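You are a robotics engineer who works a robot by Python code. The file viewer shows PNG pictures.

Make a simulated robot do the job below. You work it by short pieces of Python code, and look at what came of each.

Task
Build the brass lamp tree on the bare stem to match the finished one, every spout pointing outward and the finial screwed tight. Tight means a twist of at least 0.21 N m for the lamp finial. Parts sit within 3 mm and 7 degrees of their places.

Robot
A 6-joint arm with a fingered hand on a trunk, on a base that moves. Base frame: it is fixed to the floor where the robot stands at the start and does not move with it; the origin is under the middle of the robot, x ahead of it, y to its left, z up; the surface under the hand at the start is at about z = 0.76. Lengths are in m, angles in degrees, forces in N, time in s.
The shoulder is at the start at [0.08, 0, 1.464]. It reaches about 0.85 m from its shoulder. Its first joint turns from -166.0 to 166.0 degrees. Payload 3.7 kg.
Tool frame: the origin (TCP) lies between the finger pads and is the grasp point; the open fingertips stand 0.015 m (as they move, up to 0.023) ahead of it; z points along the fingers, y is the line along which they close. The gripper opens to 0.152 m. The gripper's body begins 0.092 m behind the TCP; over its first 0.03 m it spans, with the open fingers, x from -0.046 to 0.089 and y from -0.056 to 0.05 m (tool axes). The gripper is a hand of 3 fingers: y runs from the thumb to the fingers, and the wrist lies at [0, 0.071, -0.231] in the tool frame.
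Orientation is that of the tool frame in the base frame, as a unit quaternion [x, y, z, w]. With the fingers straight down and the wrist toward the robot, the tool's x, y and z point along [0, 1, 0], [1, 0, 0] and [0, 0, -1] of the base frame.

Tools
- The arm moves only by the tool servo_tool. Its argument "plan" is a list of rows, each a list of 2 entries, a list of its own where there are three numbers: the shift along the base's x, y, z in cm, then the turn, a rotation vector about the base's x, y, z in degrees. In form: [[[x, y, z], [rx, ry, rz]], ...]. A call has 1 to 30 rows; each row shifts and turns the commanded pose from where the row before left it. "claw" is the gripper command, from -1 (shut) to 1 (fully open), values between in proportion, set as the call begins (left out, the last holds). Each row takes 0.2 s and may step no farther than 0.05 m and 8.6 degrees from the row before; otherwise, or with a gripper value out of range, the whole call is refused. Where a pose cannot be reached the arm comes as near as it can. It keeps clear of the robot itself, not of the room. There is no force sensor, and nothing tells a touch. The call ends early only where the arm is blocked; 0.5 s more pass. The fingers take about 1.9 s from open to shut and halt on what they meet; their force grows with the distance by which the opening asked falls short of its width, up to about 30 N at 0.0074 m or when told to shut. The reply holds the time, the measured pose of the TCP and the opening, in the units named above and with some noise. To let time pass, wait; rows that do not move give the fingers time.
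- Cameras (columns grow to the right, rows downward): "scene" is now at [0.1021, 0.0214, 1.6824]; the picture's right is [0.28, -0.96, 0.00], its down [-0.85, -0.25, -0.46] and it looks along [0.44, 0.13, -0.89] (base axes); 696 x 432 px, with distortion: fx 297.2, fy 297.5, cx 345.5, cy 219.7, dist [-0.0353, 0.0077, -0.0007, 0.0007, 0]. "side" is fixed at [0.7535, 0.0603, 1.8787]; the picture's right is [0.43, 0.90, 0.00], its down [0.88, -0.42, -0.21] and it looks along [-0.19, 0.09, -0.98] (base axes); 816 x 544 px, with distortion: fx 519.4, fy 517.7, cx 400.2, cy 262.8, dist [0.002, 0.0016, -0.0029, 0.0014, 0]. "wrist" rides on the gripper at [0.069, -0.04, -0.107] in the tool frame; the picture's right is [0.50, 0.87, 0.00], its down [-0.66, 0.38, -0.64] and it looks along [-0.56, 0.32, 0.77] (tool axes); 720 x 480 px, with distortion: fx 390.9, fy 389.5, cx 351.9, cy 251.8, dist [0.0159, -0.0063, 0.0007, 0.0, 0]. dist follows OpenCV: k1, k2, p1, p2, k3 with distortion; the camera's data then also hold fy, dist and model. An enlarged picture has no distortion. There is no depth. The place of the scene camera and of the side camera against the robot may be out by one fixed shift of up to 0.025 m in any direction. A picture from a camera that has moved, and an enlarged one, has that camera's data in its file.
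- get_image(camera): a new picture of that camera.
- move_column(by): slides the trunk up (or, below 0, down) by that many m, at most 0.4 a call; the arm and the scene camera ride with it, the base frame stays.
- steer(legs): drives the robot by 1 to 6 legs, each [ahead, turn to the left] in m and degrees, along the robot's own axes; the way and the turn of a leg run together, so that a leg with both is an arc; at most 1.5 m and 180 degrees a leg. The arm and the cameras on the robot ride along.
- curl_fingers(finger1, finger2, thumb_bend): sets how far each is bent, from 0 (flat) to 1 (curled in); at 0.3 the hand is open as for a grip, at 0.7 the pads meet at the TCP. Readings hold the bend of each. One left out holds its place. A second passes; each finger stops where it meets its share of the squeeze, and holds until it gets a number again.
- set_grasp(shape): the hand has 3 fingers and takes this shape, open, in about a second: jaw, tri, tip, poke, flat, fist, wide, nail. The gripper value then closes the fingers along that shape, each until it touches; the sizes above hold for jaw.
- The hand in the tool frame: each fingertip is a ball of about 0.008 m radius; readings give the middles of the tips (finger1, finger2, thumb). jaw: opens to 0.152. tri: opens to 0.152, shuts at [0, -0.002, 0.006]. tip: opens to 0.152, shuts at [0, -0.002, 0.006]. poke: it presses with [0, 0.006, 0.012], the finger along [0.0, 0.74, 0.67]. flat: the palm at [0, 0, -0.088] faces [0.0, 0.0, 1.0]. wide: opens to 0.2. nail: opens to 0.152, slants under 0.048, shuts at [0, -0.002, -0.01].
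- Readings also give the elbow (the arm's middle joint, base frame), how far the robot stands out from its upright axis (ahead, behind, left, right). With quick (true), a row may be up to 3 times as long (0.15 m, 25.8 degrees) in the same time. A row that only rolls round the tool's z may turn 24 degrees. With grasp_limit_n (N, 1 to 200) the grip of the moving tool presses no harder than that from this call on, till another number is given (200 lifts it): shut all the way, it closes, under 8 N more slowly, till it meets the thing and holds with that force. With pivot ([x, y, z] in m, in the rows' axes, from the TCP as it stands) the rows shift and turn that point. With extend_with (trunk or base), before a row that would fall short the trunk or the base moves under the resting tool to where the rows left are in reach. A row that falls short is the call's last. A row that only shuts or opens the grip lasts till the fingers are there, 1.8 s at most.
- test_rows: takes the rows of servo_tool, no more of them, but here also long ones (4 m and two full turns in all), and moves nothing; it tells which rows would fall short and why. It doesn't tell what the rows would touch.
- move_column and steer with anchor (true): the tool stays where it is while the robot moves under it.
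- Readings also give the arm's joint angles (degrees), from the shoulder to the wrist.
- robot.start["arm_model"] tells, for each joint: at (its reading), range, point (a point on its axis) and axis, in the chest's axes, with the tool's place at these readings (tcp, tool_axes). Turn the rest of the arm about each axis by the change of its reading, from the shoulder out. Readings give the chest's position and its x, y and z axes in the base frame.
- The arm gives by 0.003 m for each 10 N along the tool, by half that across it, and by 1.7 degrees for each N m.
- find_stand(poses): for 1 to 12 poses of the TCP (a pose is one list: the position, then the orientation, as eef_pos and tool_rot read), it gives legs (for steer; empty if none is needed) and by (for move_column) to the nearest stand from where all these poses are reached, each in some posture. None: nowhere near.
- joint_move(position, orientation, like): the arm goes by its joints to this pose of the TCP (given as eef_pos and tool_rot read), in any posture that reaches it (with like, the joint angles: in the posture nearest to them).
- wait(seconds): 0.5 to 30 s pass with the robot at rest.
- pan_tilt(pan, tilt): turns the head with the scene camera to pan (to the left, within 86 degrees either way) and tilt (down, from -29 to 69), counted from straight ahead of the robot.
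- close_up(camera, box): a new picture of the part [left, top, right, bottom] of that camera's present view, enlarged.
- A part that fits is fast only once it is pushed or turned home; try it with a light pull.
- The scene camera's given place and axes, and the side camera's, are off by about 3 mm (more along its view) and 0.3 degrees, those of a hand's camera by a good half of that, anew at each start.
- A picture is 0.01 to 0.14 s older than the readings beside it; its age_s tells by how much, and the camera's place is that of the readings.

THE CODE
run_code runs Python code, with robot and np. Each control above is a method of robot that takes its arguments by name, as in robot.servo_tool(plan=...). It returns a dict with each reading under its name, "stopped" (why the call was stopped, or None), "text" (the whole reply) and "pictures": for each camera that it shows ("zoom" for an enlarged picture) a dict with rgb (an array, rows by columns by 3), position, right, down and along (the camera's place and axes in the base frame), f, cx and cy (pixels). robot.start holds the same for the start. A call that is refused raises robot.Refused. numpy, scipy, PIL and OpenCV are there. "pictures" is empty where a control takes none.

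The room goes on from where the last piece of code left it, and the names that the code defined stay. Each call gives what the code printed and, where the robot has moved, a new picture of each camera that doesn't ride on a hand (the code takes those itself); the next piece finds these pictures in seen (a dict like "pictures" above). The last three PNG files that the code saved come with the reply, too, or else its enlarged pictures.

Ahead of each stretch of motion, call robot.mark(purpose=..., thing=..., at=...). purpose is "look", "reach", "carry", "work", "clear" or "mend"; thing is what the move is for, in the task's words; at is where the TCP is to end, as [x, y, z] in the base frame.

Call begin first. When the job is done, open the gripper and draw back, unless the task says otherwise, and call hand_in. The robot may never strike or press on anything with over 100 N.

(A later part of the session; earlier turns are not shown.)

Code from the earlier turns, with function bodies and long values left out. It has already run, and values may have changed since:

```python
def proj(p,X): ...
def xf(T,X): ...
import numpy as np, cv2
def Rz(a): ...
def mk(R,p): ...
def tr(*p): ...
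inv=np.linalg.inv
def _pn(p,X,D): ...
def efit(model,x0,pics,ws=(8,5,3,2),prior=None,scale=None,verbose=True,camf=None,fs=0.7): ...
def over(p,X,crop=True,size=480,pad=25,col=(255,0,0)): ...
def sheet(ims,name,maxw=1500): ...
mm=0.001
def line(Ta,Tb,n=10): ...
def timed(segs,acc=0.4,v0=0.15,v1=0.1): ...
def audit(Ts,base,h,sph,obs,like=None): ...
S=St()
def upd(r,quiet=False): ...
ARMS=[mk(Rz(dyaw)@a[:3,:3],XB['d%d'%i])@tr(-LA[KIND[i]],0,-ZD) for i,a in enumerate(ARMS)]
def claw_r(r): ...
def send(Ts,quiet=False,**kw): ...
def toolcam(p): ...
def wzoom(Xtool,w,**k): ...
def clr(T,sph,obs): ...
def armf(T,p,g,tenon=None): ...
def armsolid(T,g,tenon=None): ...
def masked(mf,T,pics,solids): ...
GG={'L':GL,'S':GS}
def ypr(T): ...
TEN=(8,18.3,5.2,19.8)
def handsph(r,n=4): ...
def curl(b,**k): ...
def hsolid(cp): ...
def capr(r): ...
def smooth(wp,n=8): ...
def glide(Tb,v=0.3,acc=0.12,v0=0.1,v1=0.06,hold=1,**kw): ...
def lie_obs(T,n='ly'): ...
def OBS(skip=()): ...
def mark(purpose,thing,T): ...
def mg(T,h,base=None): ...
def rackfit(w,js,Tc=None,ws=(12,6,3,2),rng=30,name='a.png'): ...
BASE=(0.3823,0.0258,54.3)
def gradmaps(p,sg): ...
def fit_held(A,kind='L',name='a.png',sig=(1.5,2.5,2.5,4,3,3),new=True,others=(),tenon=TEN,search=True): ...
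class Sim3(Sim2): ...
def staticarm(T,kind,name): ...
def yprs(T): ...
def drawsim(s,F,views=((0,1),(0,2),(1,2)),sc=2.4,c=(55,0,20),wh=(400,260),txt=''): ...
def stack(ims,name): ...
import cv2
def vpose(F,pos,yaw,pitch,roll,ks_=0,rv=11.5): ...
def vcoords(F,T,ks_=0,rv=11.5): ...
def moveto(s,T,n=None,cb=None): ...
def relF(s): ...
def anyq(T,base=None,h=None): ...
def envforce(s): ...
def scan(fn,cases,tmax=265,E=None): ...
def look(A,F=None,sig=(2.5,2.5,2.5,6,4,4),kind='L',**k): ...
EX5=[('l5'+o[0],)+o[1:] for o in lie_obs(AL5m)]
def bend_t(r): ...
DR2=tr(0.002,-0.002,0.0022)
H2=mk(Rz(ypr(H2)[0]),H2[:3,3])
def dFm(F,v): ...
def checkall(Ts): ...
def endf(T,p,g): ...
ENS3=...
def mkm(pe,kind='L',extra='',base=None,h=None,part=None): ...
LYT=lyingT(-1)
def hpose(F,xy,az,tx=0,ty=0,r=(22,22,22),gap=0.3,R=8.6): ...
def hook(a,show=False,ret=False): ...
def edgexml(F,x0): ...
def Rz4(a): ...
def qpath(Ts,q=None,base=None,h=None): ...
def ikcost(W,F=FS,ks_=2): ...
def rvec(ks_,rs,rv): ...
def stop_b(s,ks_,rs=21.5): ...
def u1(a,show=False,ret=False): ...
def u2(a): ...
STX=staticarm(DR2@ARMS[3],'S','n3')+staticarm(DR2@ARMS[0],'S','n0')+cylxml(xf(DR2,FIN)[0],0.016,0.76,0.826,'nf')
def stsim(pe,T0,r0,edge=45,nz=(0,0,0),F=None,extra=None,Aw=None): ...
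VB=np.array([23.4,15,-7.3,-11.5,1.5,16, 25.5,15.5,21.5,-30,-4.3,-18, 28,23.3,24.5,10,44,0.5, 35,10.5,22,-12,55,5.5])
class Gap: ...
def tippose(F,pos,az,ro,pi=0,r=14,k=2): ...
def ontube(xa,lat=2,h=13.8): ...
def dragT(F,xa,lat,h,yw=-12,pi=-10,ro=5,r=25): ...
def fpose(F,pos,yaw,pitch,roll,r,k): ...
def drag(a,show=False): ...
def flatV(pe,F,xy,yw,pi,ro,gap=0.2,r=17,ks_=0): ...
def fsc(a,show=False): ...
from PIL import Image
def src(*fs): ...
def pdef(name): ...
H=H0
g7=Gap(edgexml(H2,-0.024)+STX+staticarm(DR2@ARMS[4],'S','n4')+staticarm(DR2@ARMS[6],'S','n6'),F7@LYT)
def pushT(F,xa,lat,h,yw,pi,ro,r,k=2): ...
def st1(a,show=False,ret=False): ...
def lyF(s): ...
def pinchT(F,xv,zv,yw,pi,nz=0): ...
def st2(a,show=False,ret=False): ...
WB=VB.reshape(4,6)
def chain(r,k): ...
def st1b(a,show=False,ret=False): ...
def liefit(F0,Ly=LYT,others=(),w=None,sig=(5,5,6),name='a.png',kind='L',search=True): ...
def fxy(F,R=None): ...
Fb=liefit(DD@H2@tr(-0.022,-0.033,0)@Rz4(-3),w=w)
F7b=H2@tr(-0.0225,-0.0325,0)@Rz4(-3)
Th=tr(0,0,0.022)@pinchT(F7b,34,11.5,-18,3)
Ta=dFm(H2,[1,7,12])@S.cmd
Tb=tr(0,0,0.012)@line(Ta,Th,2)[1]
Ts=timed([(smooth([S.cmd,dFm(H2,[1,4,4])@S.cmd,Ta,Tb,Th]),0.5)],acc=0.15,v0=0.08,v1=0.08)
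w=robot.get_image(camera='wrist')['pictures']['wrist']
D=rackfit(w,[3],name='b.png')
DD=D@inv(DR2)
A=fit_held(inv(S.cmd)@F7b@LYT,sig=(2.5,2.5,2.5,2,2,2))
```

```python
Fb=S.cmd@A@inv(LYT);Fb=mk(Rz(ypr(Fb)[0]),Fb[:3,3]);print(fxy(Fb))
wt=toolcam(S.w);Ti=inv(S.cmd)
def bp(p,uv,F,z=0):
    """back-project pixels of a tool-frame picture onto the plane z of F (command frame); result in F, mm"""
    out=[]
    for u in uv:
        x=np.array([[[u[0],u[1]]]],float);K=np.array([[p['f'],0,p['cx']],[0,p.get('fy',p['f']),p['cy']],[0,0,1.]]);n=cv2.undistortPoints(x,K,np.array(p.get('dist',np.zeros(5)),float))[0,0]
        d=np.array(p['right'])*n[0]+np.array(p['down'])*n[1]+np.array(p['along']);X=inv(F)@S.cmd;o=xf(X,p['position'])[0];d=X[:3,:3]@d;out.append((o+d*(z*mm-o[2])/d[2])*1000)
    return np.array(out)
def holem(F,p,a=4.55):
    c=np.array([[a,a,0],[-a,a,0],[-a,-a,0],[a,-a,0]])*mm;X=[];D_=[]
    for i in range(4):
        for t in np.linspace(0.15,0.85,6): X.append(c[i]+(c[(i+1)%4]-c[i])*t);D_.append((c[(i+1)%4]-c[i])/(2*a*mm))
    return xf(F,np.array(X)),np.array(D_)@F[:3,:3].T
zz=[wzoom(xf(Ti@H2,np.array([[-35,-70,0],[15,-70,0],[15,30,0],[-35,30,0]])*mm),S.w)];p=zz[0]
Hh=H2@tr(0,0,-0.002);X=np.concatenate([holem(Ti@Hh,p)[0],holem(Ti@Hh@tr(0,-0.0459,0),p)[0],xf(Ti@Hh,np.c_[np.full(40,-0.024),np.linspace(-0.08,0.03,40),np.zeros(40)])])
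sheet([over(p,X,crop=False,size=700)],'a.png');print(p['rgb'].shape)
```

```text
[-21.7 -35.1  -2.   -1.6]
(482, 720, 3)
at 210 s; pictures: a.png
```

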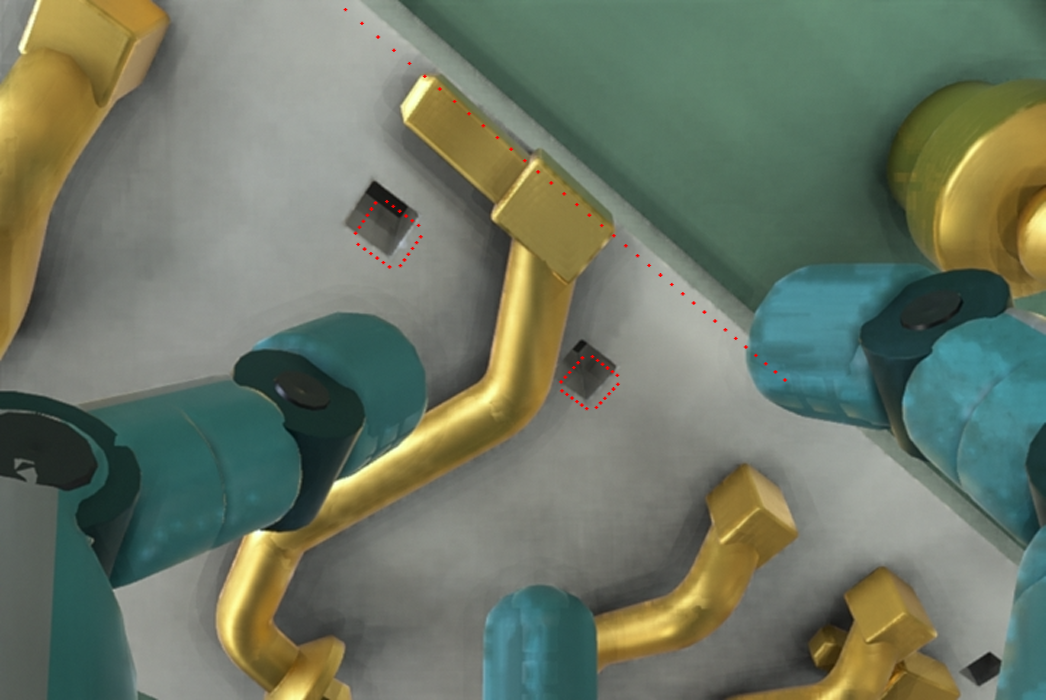

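```python
H2c=H2@tr(-0.0018,-0.0018,-0.002);FSc=H2c@tr(-0.069,-0.034,0)
Tp=pinchT(Fb,34,11.3,-18,3);mark('mend','long arm',Tp)
Tq=tr(0,0,0.014)@Tp
send(timed([(line(S.cmd,Tq,3),0.12)],acc=0.08,v0=0.06,v1=0.06)+[Tq],grasp_limit_n=6);print(S.tips.round(4).tolist())
A=look(inv(S.cmd)@Fb@LYT,None,sig=(1,1,1,1,1,1),search=False);print(fxy(S.cmd@A@inv(LYT)));print((xf(inv(Fb)@S.cmd,S.tips)*1000).round(1))
```

```text
t=210.6 stop: None pos [0.7191, 0.0195, 0.8176] q [79.3, 6.1, 75.3, 31.5, -104.2, 51.5] h 1.4596 w 0.0431 bend [0.51, 0.62, 0.63] r [44.7, 23.5, 22.5] z [5.9, 7.3, 5.6]
   meas-cmd mm [ 0.   0.6 -0.8] deg [ 0.01  0.13 -0.26]
[[0.0386, 0.0226, 0.0059], [-0.0211, 0.0104, 0.0073], [-0.0002, -0.0225, 0.0056]]
  fit ['143/165 med 0.45', '134/146 med 0.32']
tube (y,z) at x=-15,0,15: [-9.07, 24.68] [-0.44, 25.34] [8.19, 25.99] hump x -2.0 tenon end [ 34.42 -38.24  31.44]
[-21.2 -35.5  -2.9  -1.2]
[[-14.6  38.1  30. ]
 [ 46.2  38.6  25.6]
 [ 32.7   2.   27.4]]
at 211 s; pictures: scene, side, a.png
```

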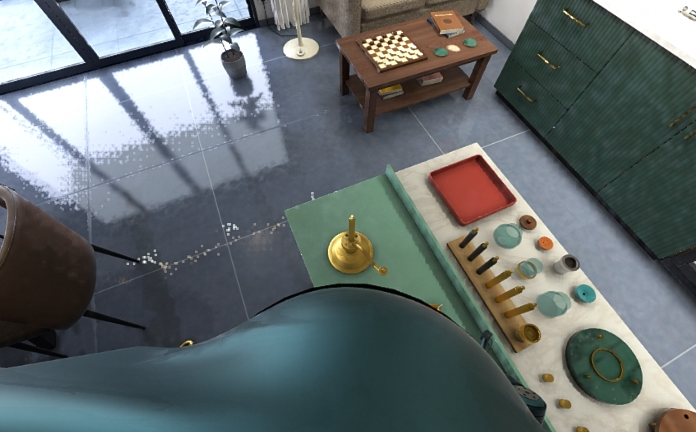

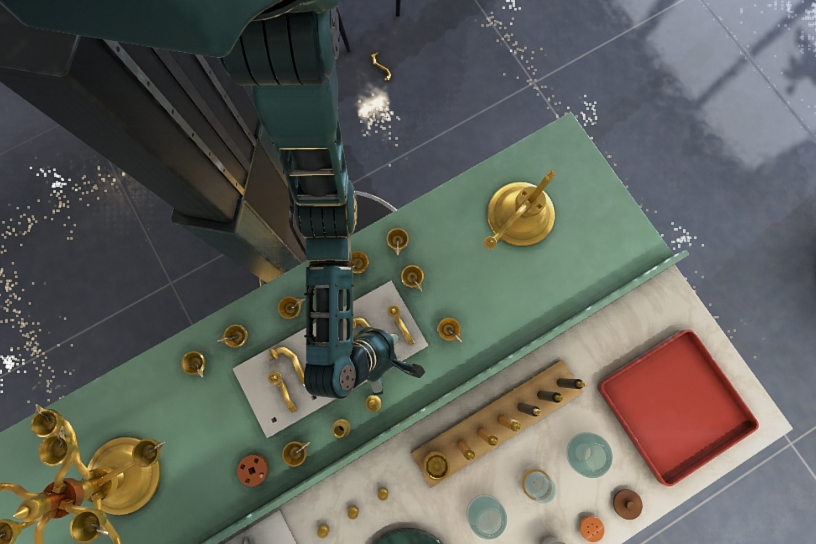

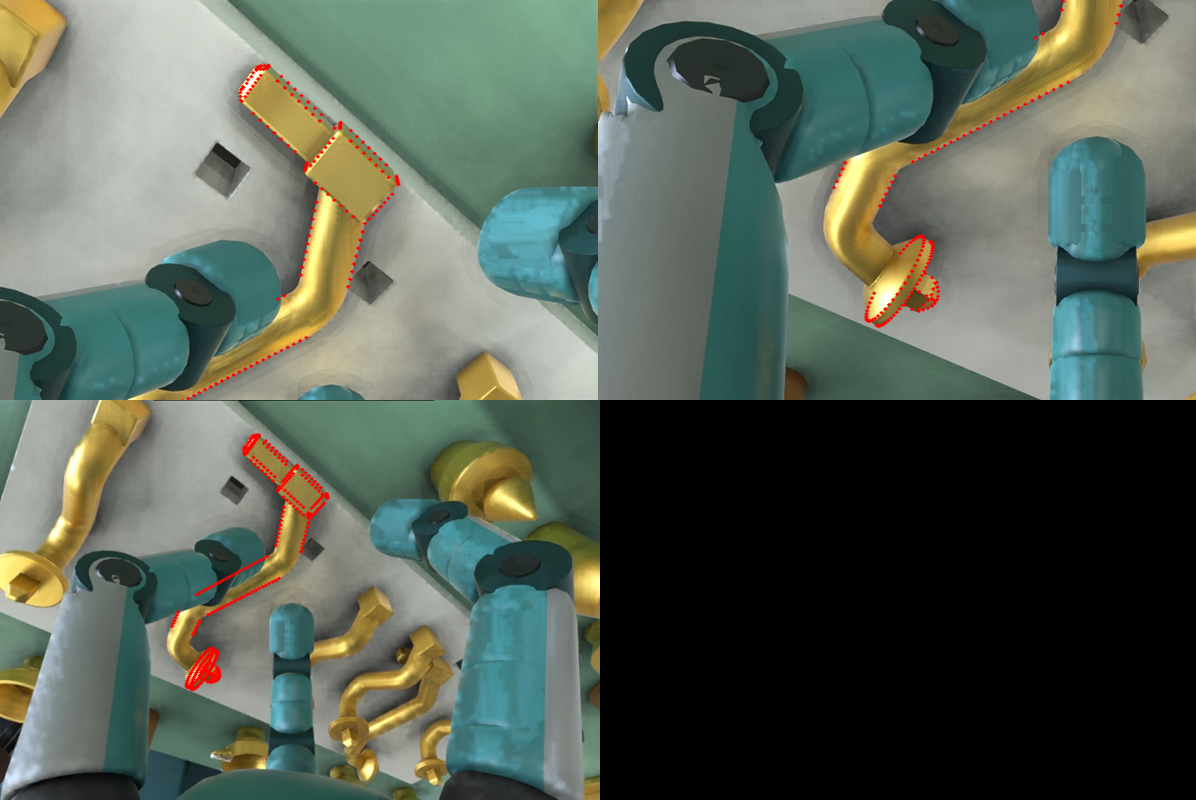

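```python
X=S.cmd@A@inv(LYT);Fb=mk(Rz(ypr(X)[0]),X[:3,3]);Tp=pinchT(Fb,34,10.8,-18,3)
glide(Tp,v=0.12,acc=0.08,v0=0.06,v1=0.04,hold=1);print((xf(inv(Fb)@S.cmd,S.tips)*1000).round(1))
curl([bend_t(44),bend_t(12),bend_t(12)]);print((xf(inv(Fb)@S.cmd,S.tips)*1000).round(1))
A=look(inv(S.cmd)@Fb@LYT,None,sig=(1.5,1.5,1.5,3,2,2),search=False);print(fxy(S.cmd@A@inv(LYT)),yprs(inv(FSc)@S.cmd@A))
```

```text
t=211.7 stop: None pos [0.7166, 0.0197, 0.804] q [79.4, 7.0, 70.7, 30.8, -101.4, 49.0] h 1.4596 w 0.0432 bend [0.51, 0.63, 0.63] r [44.7, 21.6, 22.5] z [5.9, 5.9, 5.6]
   meas-cmd mm [-2.1  0.6  1. ] deg [ 0.11  0.15 -0.21]
[[-14.6  38.1  15.5]
 [ 43.6  38.7  12.6]
 [ 32.7   2.   12.9]]
t=213.0 stop: None pos [0.7165, 0.02, 0.8042] q [79.4, 6.9, 70.8, 30.8, -101.4, 49.0] h 1.4596 w 0.0377 bend [0.51, 0.66, 0.68] r [44.7, 16.1, 14.4] z [5.9, 7.1, 7.1]
[[0.0386, 0.0226, 0.0059], [-0.0138, 0.0082, 0.0071], [0.0006, -0.0144, 0.0071]]
[[-14.6  38.1  15.5]
 [ 39.5  34.9  11.6]
 [ 30.1   9.8  11.6]]
  fit ['70/153 med 0.61', '120/138 med 0.40']
tube (y,z) at x=-15,0,15: [-9.02, 8.25] [-0.28, 9.06] [8.45, 9.86] hump x -0.4 tenon end [ 36.29 -37.07  14.08]
[-21.7 -35.5  -1.5  -1.1] [ 78.3  23.4   9.1  -1.1  -1.3 -85.1]
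at 213 s; pictures: scene, side, a.png
```

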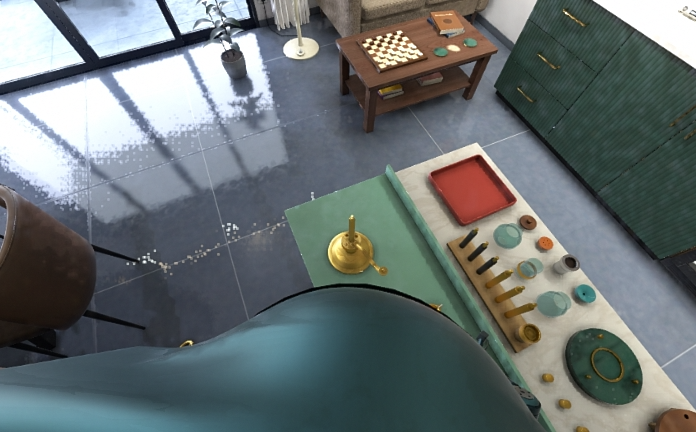

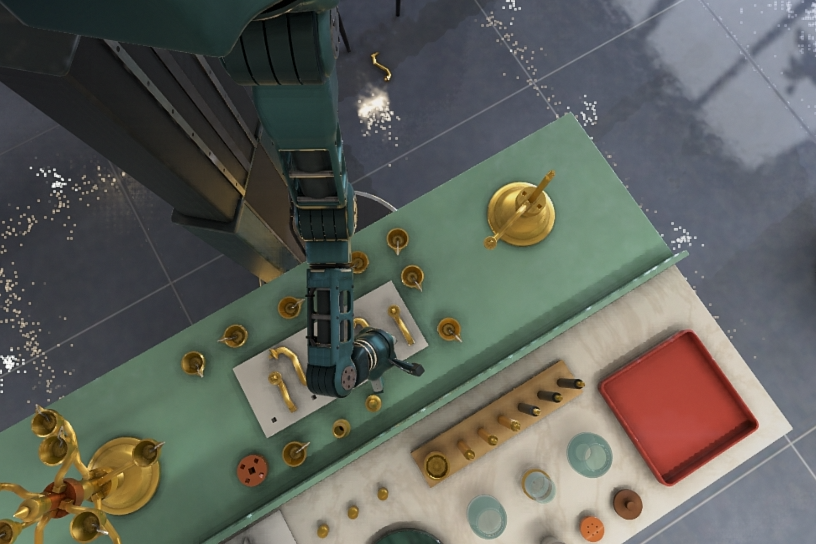

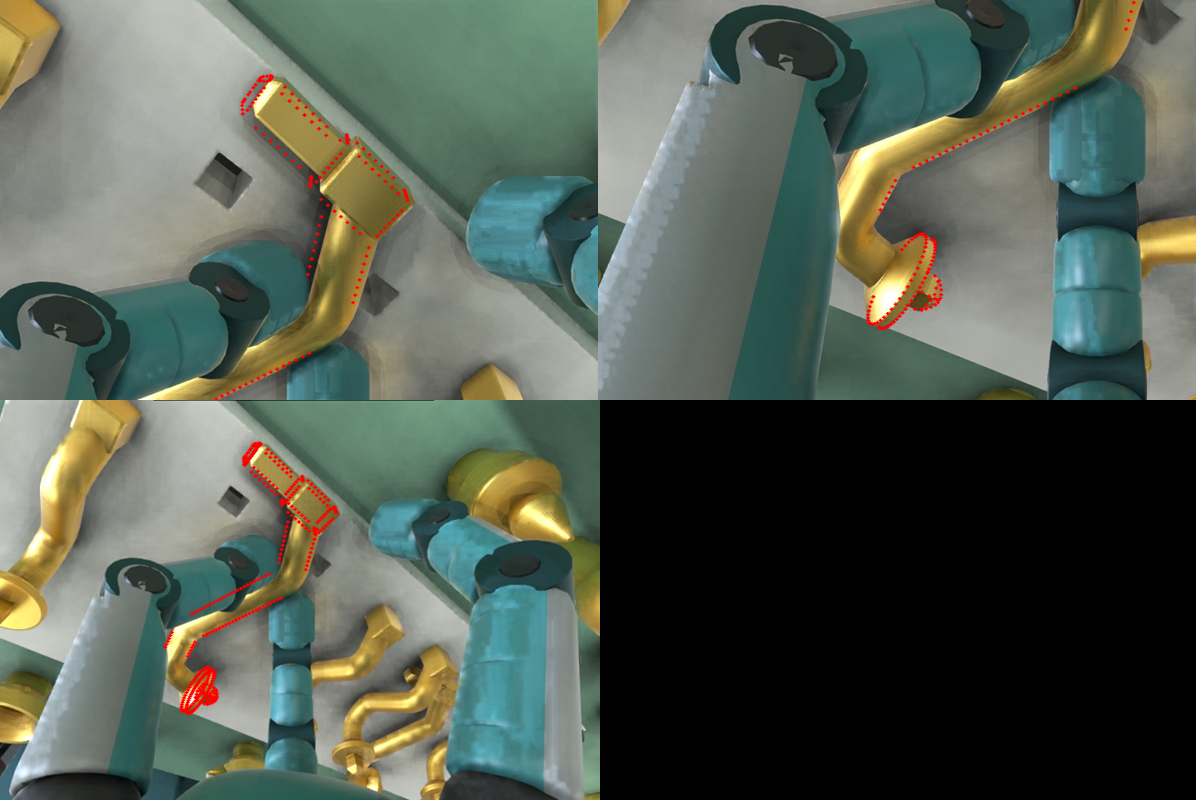

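```python
A=look(A,FSc,sig=(1.5,1.5,1.5,3,2,2));r_=yprs(inv(FSc)@S.cmd@A)
Td=dFm(FSc,[28.3-r_[0],23.5-r_[1],0.3])@S.cmd;print(vcoords(FSc,Td,0),mg(Td,H),g7(Td,[44,15,15],('n3','nf','n0')))
mark('mend','long arm',Td)
glide(Td,v=0.2,acc=0.08,v0=0.05,v1=0.05,hold=2);print(S.tips.round(4).tolist())
A=look(A,FSc,sig=(2,2,2,5,3,3))
```

```text
fit ['136/158 med 0.38', '131/143 med 0.37']
tube (y,z) at x=-15,0,15: [-8.46, 7.95] [0.65, 8.93] [9.75, 9.91] hump x 0.1 tenon end [ 37.45 -35.21  13.67]
in F [ 77.6  24.5   9.2  -2.1  -1.6 -85.8] tip [ 47.4 -17.7   5.3] sd [0.  0.2 0.  0.2 0.  0.1]
[ 34.8  20.3  10.2 -19.2   3.    0. ] 18 {'n3': 24.2, 'n0': 30.0, 'nf': 12.0}
t=214.9 stop: None pos [0.767, 0.0234, 0.8044] q [75.4, 15.7, 58.6, 32.0, -96.4, 50.5] h 1.4596 w 0.0356 bend [0.51, 0.65, 0.69] r [44.7, 15.9, 11.8] z [5.9, 7.8, 6.3]
   meas-cmd mm [-0.8 -0.2  1.1] deg [ 0.11  0.15 -0.21]
[[0.0386, 0.0226, 0.0059], [-0.0141, 0.0074, 0.0078], [0.0, -0.0118, 0.0063]]
  fit ['121/146 med 0.60', '94/117 med 0.29']
tube (y,z) at x=-15,0,15: [-7.8, 12.86] [3.1, 13.64] [14.0, 14.42] hump x -1.0 tenon end [ 38.35 -29.61  25.27]
in F [ 28.8  25.4   4.9  -7.2  -3.4 -78. ] tip [ -4.4 -13.2  -5.8] sd [0.  0.3 0.  0.3 0.  0.1]
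at 215 s; pictures: scene, side, a.png
```

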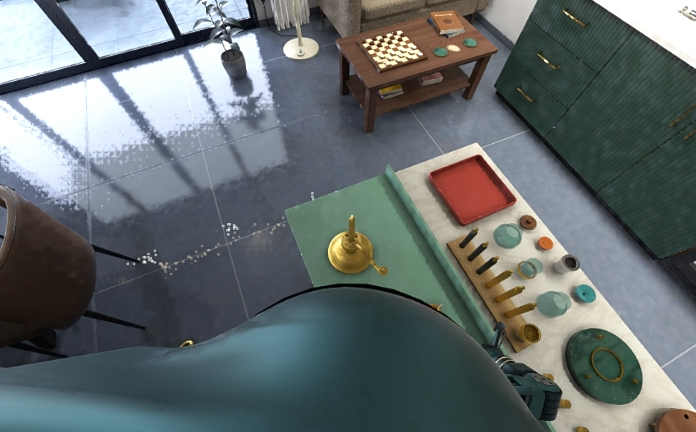

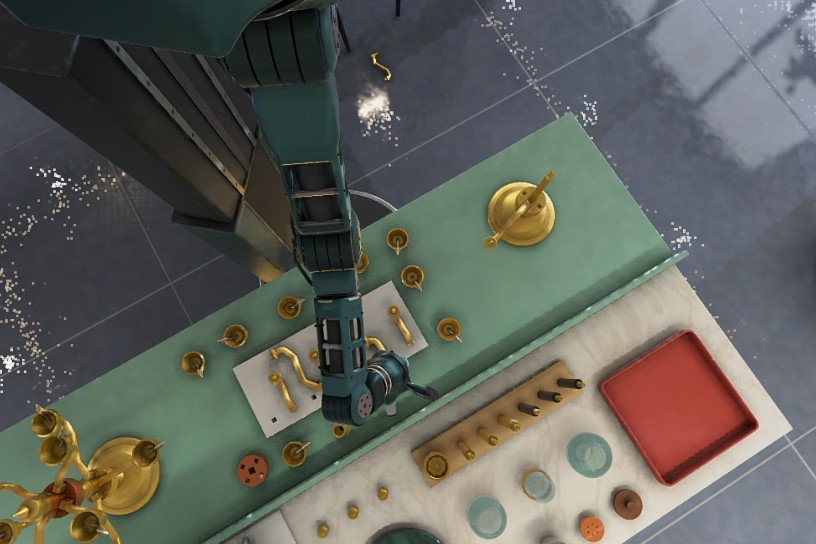

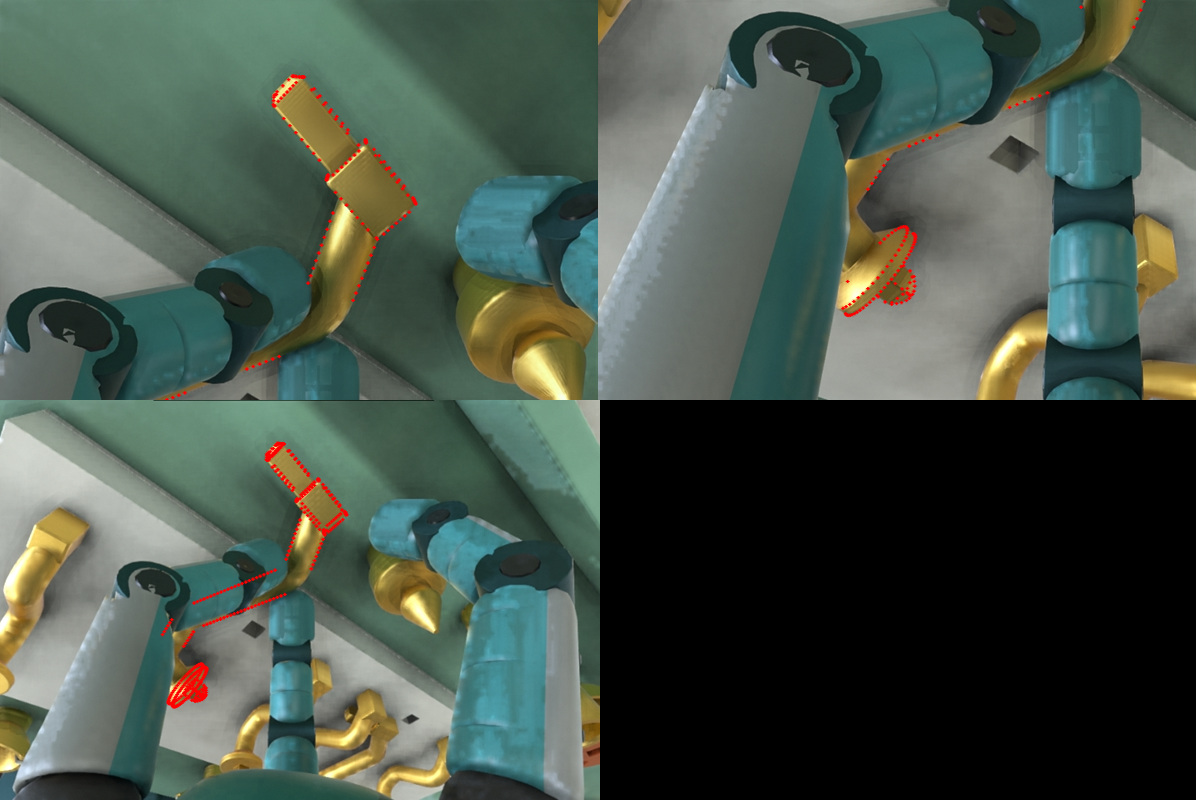

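```python
Aw=S.cmd@A;Tnow=S.cmd.copy()
STXc=staticarm(H2c@inv(H2)@DR2@ARMS[3],'S','n3')+staticarm(H2c@inv(H2)@DR2@ARMS[0],'S','n0')+STX[STX.index('<body name="nf"'):]
def stF(dx,dy,dyaw): return FSc@tr((28.3+dx)*mm,(23.4+dy)*mm,0)@Rz4(dyaw)@tr(-0.0283,-0.0234,0)
def rgt(a,show=False,ret=False):
    pe,(dx,dy,dyaw),nz=a;F=stF(dx+nz,dy-nz,dyaw);m=mkm(pe,extra=edgexml(H2c,-0.024)+STXc);r0=rvec(0,44,21)
    s=Sim3(m,anyq(Tnow),r0,Aw=tr(0,0,0.001)@Aw).setup(pe[1]['cfg']);s.Tc=Tnow;s.F=FSc;s.curl(r0,0.2,10);Fm=[0];cb=lambda i,s:Fm.append(envforce(s));I=[];rec=lambda t:I.append(drawsim(s,FSc,c=(50,15,20),sc=1.8,txt=t+' %s'%relF(s))) if show else None
    moveto(s,vpose(F,[24,21,7],-12,2,8,0),3,cb);moveto(s,vpose(F,VB[:3],*VB[3:6],0),4,cb);rec('W0');s.curl(rvec(0,44,8),0.6,10);rec('closed');r1=relF(s)
    for w in WB[1:]: moveto(s,vpose(F,w[:3],*w[3:],0),5,cb);rec('w')
    r=relF(s)
    if show: stack(I,'a.png')
    if ret: return s
    return np.r_[abs(r[5])<15,abs(r[5])<8,1,max(Fm)<1,r,stop_b(s,0),r1]
scan(rgt,[(0.5,2,0),(0.5,2,-4),(0.5,2,-7)],E=ENS3);print(rgt((ENS3[2],(0.5,2,-4),0),show=True).round(1))
print([g7(vpose(stF(0.5,2,-4),w[:3],*w[3:],0),[44,r_,r_],('n3','nf','n0','h')) for w,r_ in zip(WB,(21,10,10,10))],[mg(vpose(stF(0.5,2,-4),w[:3],*w[3:],0),H) for w in WB])
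```

```text
(0.5, 2, 0) ok [11, 9, 12, 10] med [38.7, 12.9, 36.9, -3.1, 13.8, -1.4, 8.4, -0.6, 27.4, 22.7, 16.6, 7.8, 0.3, -2.4, -76.8]
(0.5, 2, -4) ok [10, 8, 12, 8] med [38.0, 12.4, 36.9, -7.4, 13.8, -1.3, 8.3, -0.6, 27.4, 21.8, 17.1, 8.1, -2.2, -2.1, -76.6]
(0.5, 2, -7) ok [11, 11, 12, 8] med [37.4, 11.7, 36.9, -9.5, 13.8, -1.8, 8.1, -0.1, 27.3, 21.4, 17.5, 8.2, -3.9, -2.0, -76.5]
[  1.    1.    1.    1.   38.4  12.4  37.2  -6.8  14.   -2.    8.1  -0.4  26.9  21.6  17.1   8.3  -3.6  -1.9 -76.4]
[{'n3': 30.0, 'n0': 26.9, 'nf': 23.7}, {'n3': 30.0, 'n0': 30.0, 'nf': 3.1}, {'n3': 18.2, 'n0': 30.0, 'nf': 20.0}, {'n3': 30.0, 'n0': 5.5, 'nf': 30.0}] [22, 10, 27, 50]
at 215 s; pictures: a.png
```

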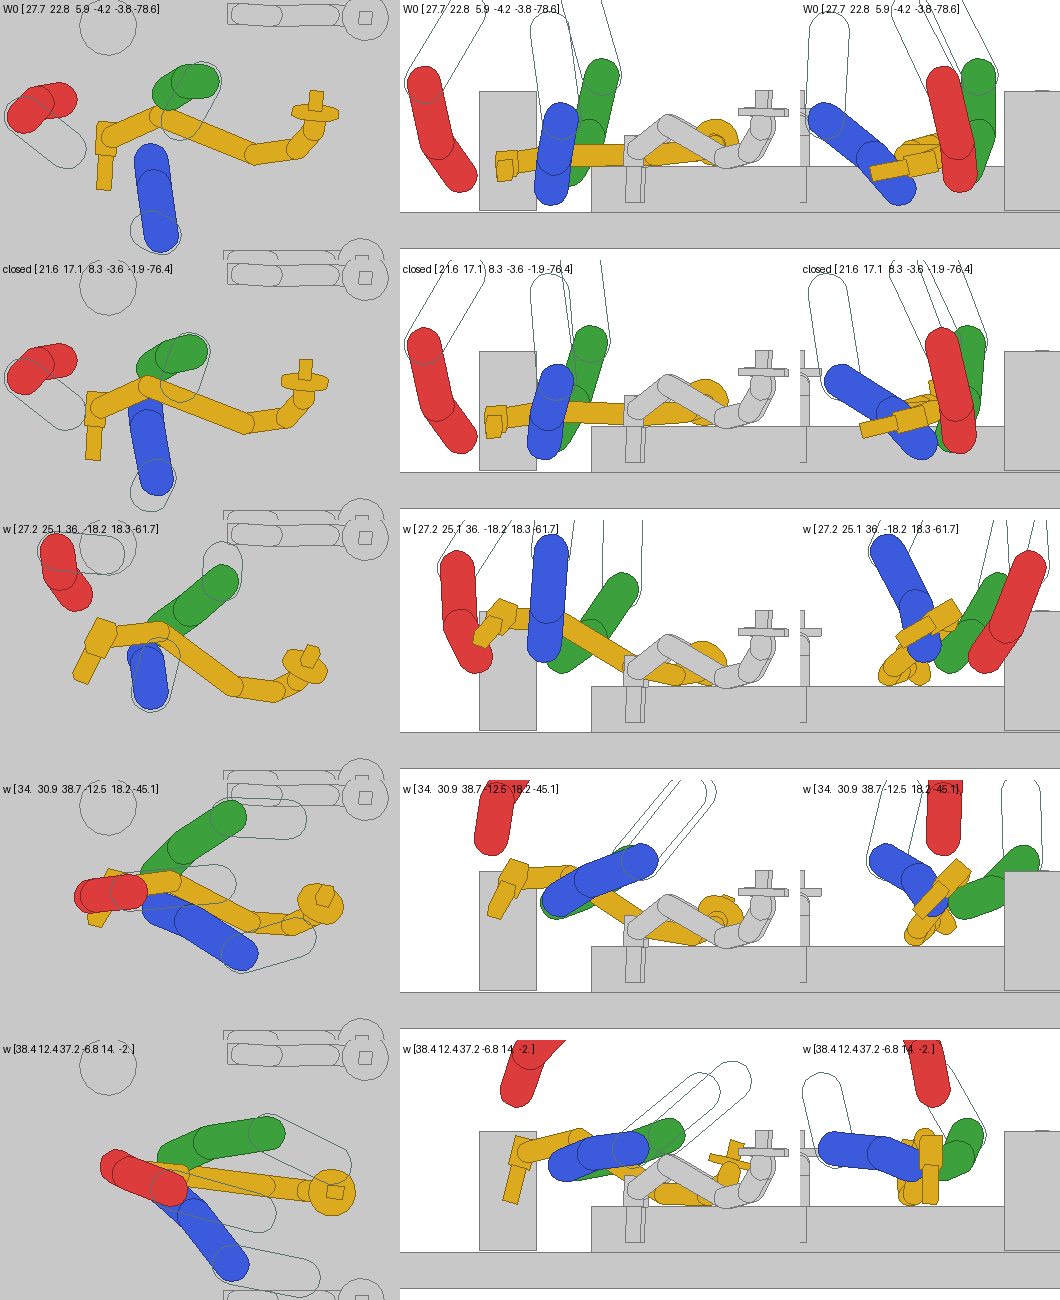

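```python
FR=stF(0.5,1.2,-3)
Wp=[vpose(FR,w[:3],*w[3:],0) for w in WB]
def hs3(r): 
    o=[handsph(ri*mm) for ri in r];n=(len(o[0])-14)//3;return np.r_[o[0][:n],o[1][n:2*n],o[2][2*n:]]
ob=[o for o in OBS() if not o[0].startswith('ly')]
print([[clr(T,hs3([44,r_,r_]),[o for o in ob if o[0]!='rack']) for T in line(a,b,3)[1:]] for a,b,r_ in zip([S.cmd]+Wp[:-1],Wp,(21,10,10,10))])
mark('mend','long arm',Wp[0])
curl([bend_t(44),bend_t(21),bend_t(21)]);print(S.rt*1000)
A=look(A,FSc,sig=(1.5,1.5,1.5,3,2,2))
```

```text
[[(np.float64(14.9), 'fin'), (np.float64(11.9), 'lip'), (np.float64(5.2), 'lip')], [(np.float64(11.0), 'lip'), (np.float64(12.0), 'fin'), (np.float64(4.8), 'fin')], [(np.float64(11.3), 'fin'), (np.float64(20.2), 'fin'), (np.float64(17.9), 'fin')], [(np.float64(18.2), 'a3t0'), (np.float64(18.1), 'a0b'), (np.float64(8.1), 'a0b')]]
t=216.2 stop: None pos [0.7672, 0.0233, 0.8044] q [75.4, 15.7, 58.6, 32.0, -96.4, 50.5] h 1.4596 w 0.0428 bend [0.51, 0.62, 0.63] r [44.7, 22.0, 21.1] z [5.9, 8.7, 6.1]
[[0.0386, 0.0226, 0.0059], [-0.0189, 0.0113, 0.0087], [-0.0001, -0.0211, 0.0061]]
[44.7294 22.0204 21.1002]
  fit ['136/165 med 0.44', '132/155 med 0.32']
tube (y,z) at x=-15,0,15: [-7.81, 12.58] [3.09, 13.29] [13.99, 14.01] hump x -1.2 tenon end [ 38.18 -29.74  24.86]
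in F [ 29.1  25.3   5.2  -7.2  -3.2 -77.9] tip [ -4.2 -13.3  -5.4] sd [0.  0.2 0.  0.2 0.  0.1]
at 216 s; pictures: scene, side, a.png
```

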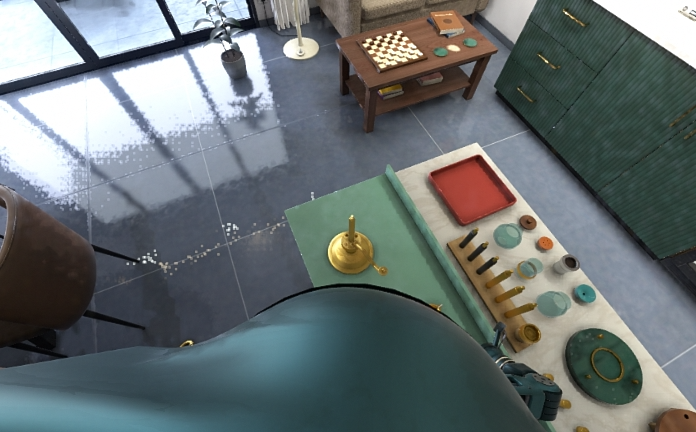

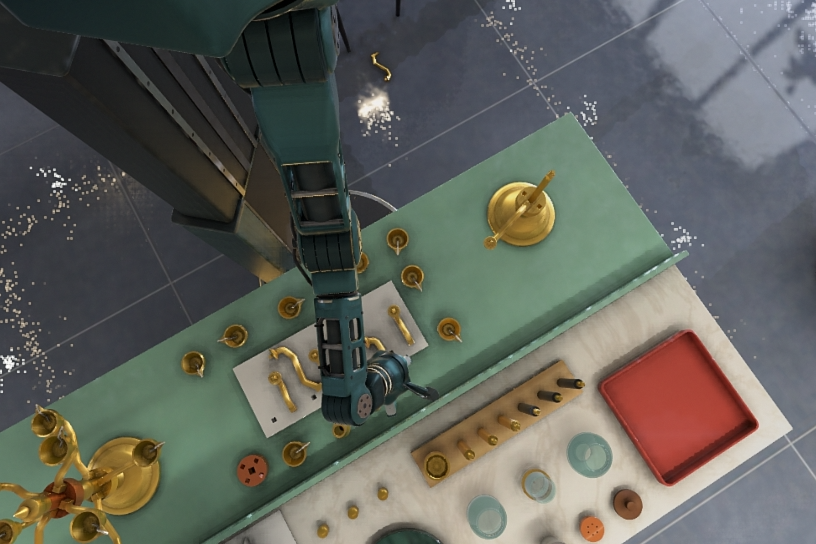

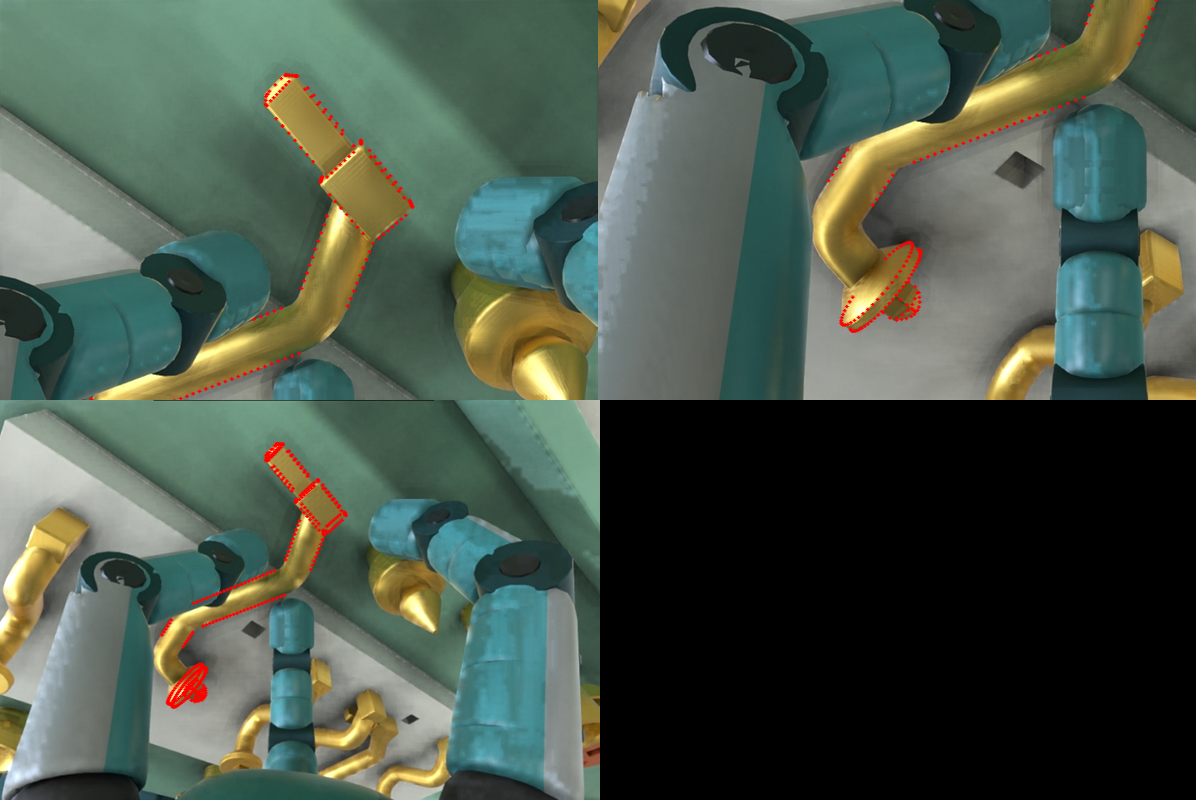

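```python
Aw=S.cmd@A
Wm=vpose(FR,[24.5,21.5,7.5],-12,2,8,0)
print([g7(T,[44,21,21],('h',)) for T in smooth([S.cmd,Wm,Wp[0]],3)])
Ts=timed([(smooth([S.cmd,Wm,Wp[0]]),0.3)],acc=0.1,v0=0.08,v1=0.05)
send(Ts+[Ts[-1]],grasp_limit_n=10);print(S.tips.round(4).tolist());print((xf(inv(FSc)@S.cmd,S.tips)*1000).round(1))
A=look(inv(S.cmd)@FSc@tr(-0.0007,-0.002,0)@inv(FSc)@Aw,FSc,sig=(2,2,2,3,2,3))
```

```text
[{}, {}, {}, {}, {}, {}, {}]
t=218.3 stop: None pos [0.7797, 0.0305, 0.7854] q [63.3, 20.3, 48.7, 19.2, -87.0, 59.6] h 1.4596 w 0.0427 bend [0.51, 0.63, 0.63] r [44.7, 21.6, 21.1] z [5.9, 5.3, 6.1]
   meas-cmd mm [ 0.1 -0.3 -0. ] deg [-0.09 -0.16 -0.15]
[[0.0386, 0.0226, 0.0059], [-0.0187, 0.0109, 0.0053], [-0.0001, -0.0211, 0.0061]]
[[-26.4  29.   -3.9]
 [ 31.8  32.5   0.4]
 [ 22.8  -1.7 -10.6]]
  fit ['160/185 med 0.66', '145/168 med 0.44']
tube (y,z) at x=-15,0,15: [1.72, -2.54] [13.05, -1.57] [24.38, -0.59] hump x -12.9 tenon end [ 28.21 -28.52  -4.44]
in F [ 28.1  21.9   5.2  -3.7  -3.4 -77.9] tip [ -2.7 -18.6  -5.6] sd [0.1 0.2 0.1 0.2 0.  0.1]
at 218 s; pictures: scene, side, a.png
```

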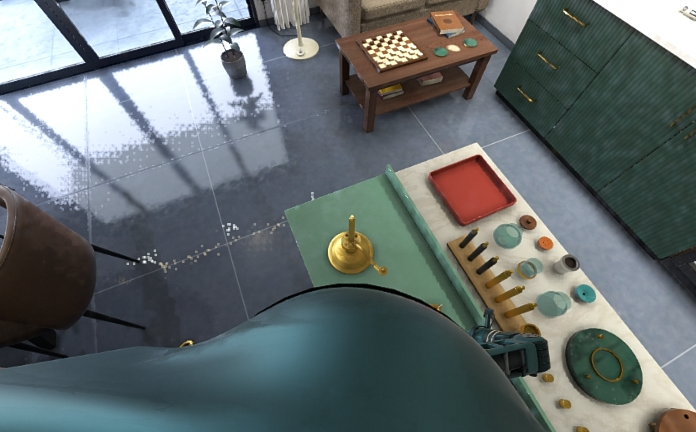

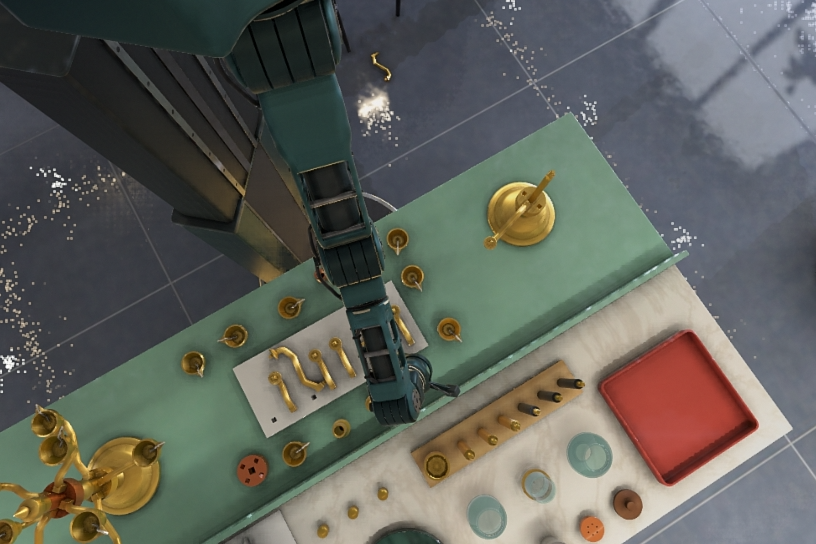

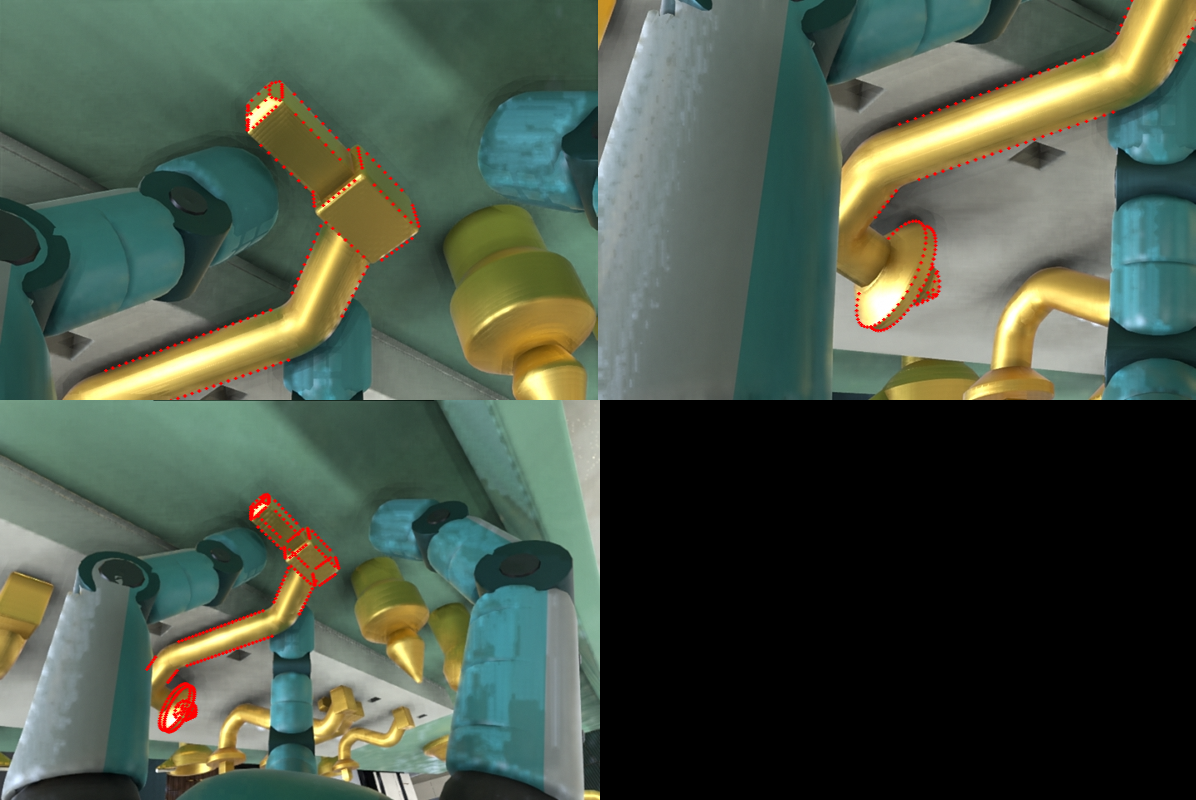

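```python
Aw=S.cmd@A
curl([bend_t(44),0.70,0.70]);print((xf(inv(FSc)@S.cmd,S.tips)*1000).round(1))
A=look(inv(S.cmd)@dFm(FSc,[-5,-4,2])@Aw,FSc,sig=(3,3,3,4,3,3))
```

```text
t=219.6 stop: None pos [0.7796, 0.0305, 0.7853] q [63.3, 20.2, 48.8, 19.2, -87.0, 59.5] h 1.4596 w 0.0332 bend [0.51, 0.66, 0.7] r [44.7, 14.6, 8.1] z [5.9, 8.8, 5.9]
[[0.0386, 0.0226, 0.0059], [-0.0127, 0.0073, 0.0088], [0.0003, -0.0081, 0.0059]]
[[-26.4  29.   -3.9]
 [ 27.2  28.6  -4.6]
 [ 18.9  10.2  -7.2]]
  fit ['128/152 med 0.44', '106/123 med 0.29']
tube (y,z) at x=-15,0,15: [-0.87, -4.05] [9.71, -3.32] [20.3, -2.58] hump x -10.7 tenon end [ 29.39 -30.95  -6.17]
in F [ 26.2  19.9   6.   -1.7  -3.3 -77.9] tip [ -3.3 -21.7  -4.7] sd [0.1 0.2 0.1 0.2 0.  0.1]
at 220 s; pictures: scene, side, a.png
```

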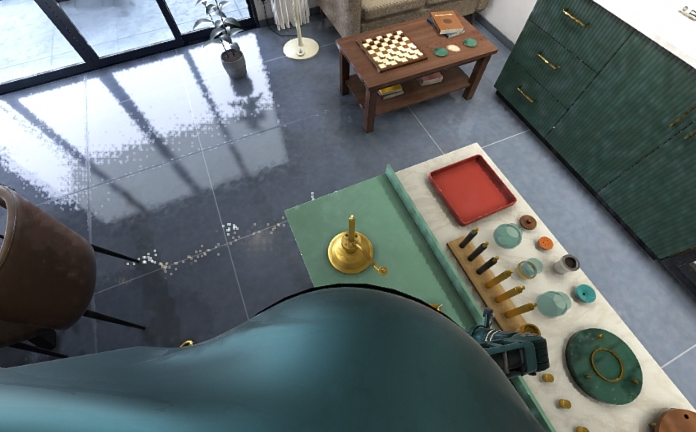

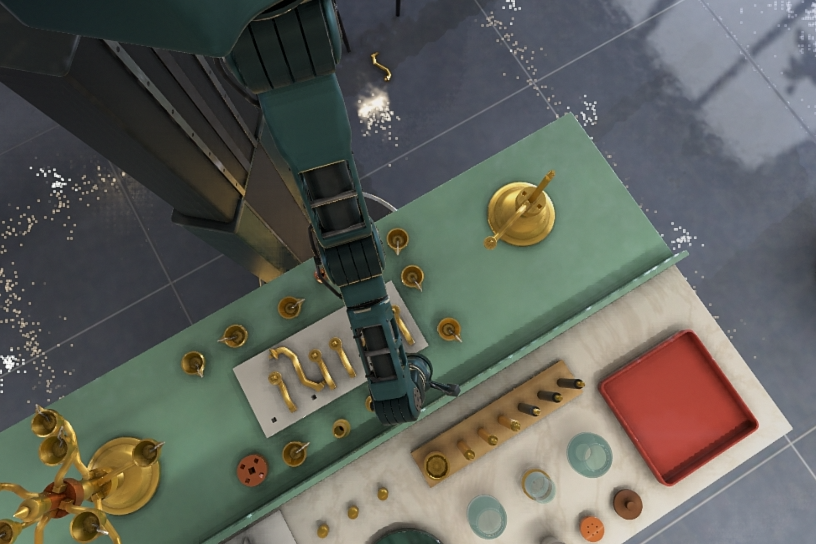

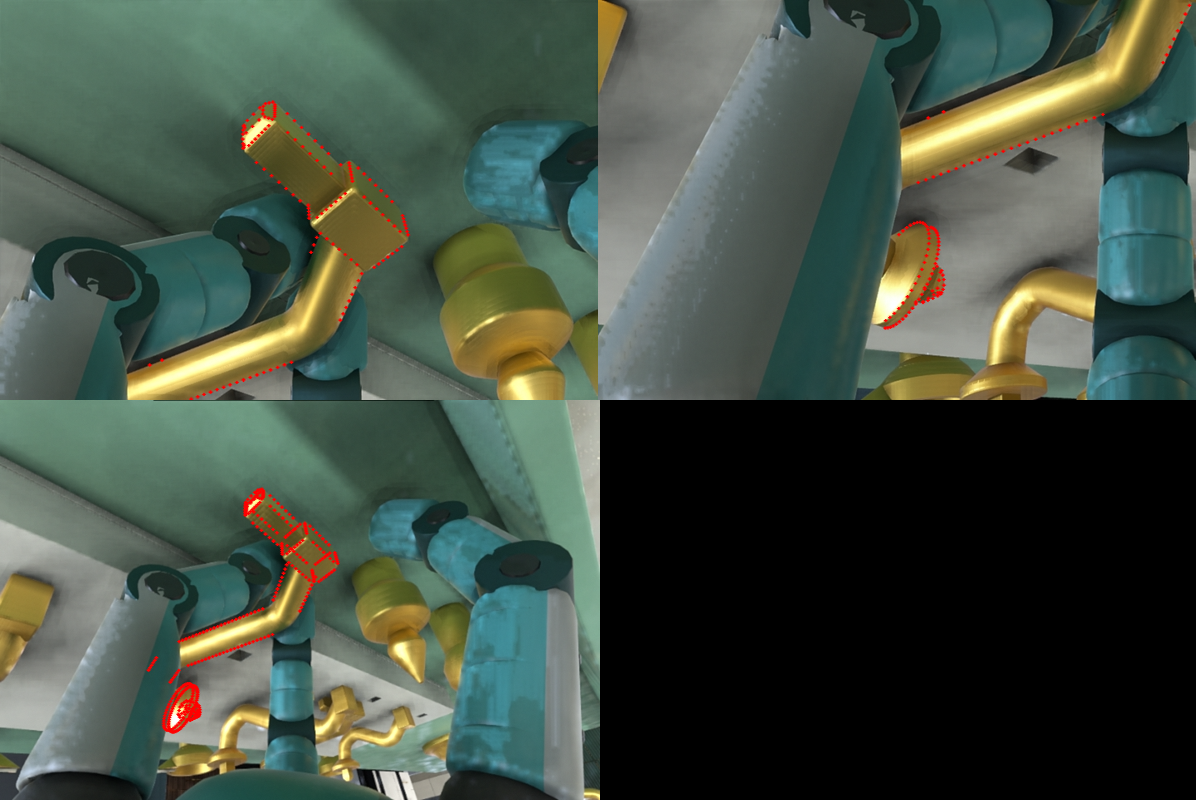

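```python
def peek():
    r=robot.get_image(camera='wrist')
    if 'fingertips' in r: upd(r);print(S.tips.round(4).tolist())
    else: print(r.keys())
peek()
A=look(A,FSc,sig=(2,2,2,3,2,2))
```

```text
dict_keys(['stopped', 'text', 'taken', 'pictures'])
  fit ['131/152 med 0.38', '104/120 med 0.31']
tube (y,z) at x=-15,0,15: [-0.85, -4.02] [9.74, -3.28] [20.32, -2.54] hump x -10.7 tenon end [ 29.38 -30.93  -6.12]
in F [ 26.2  19.9   6.   -1.7  -3.3 -77.9] tip [ -3.3 -21.6  -4.7] sd [0.1 0.2 0.1 0.2 0.  0.1]
at 220 s; pictures: a.png
```

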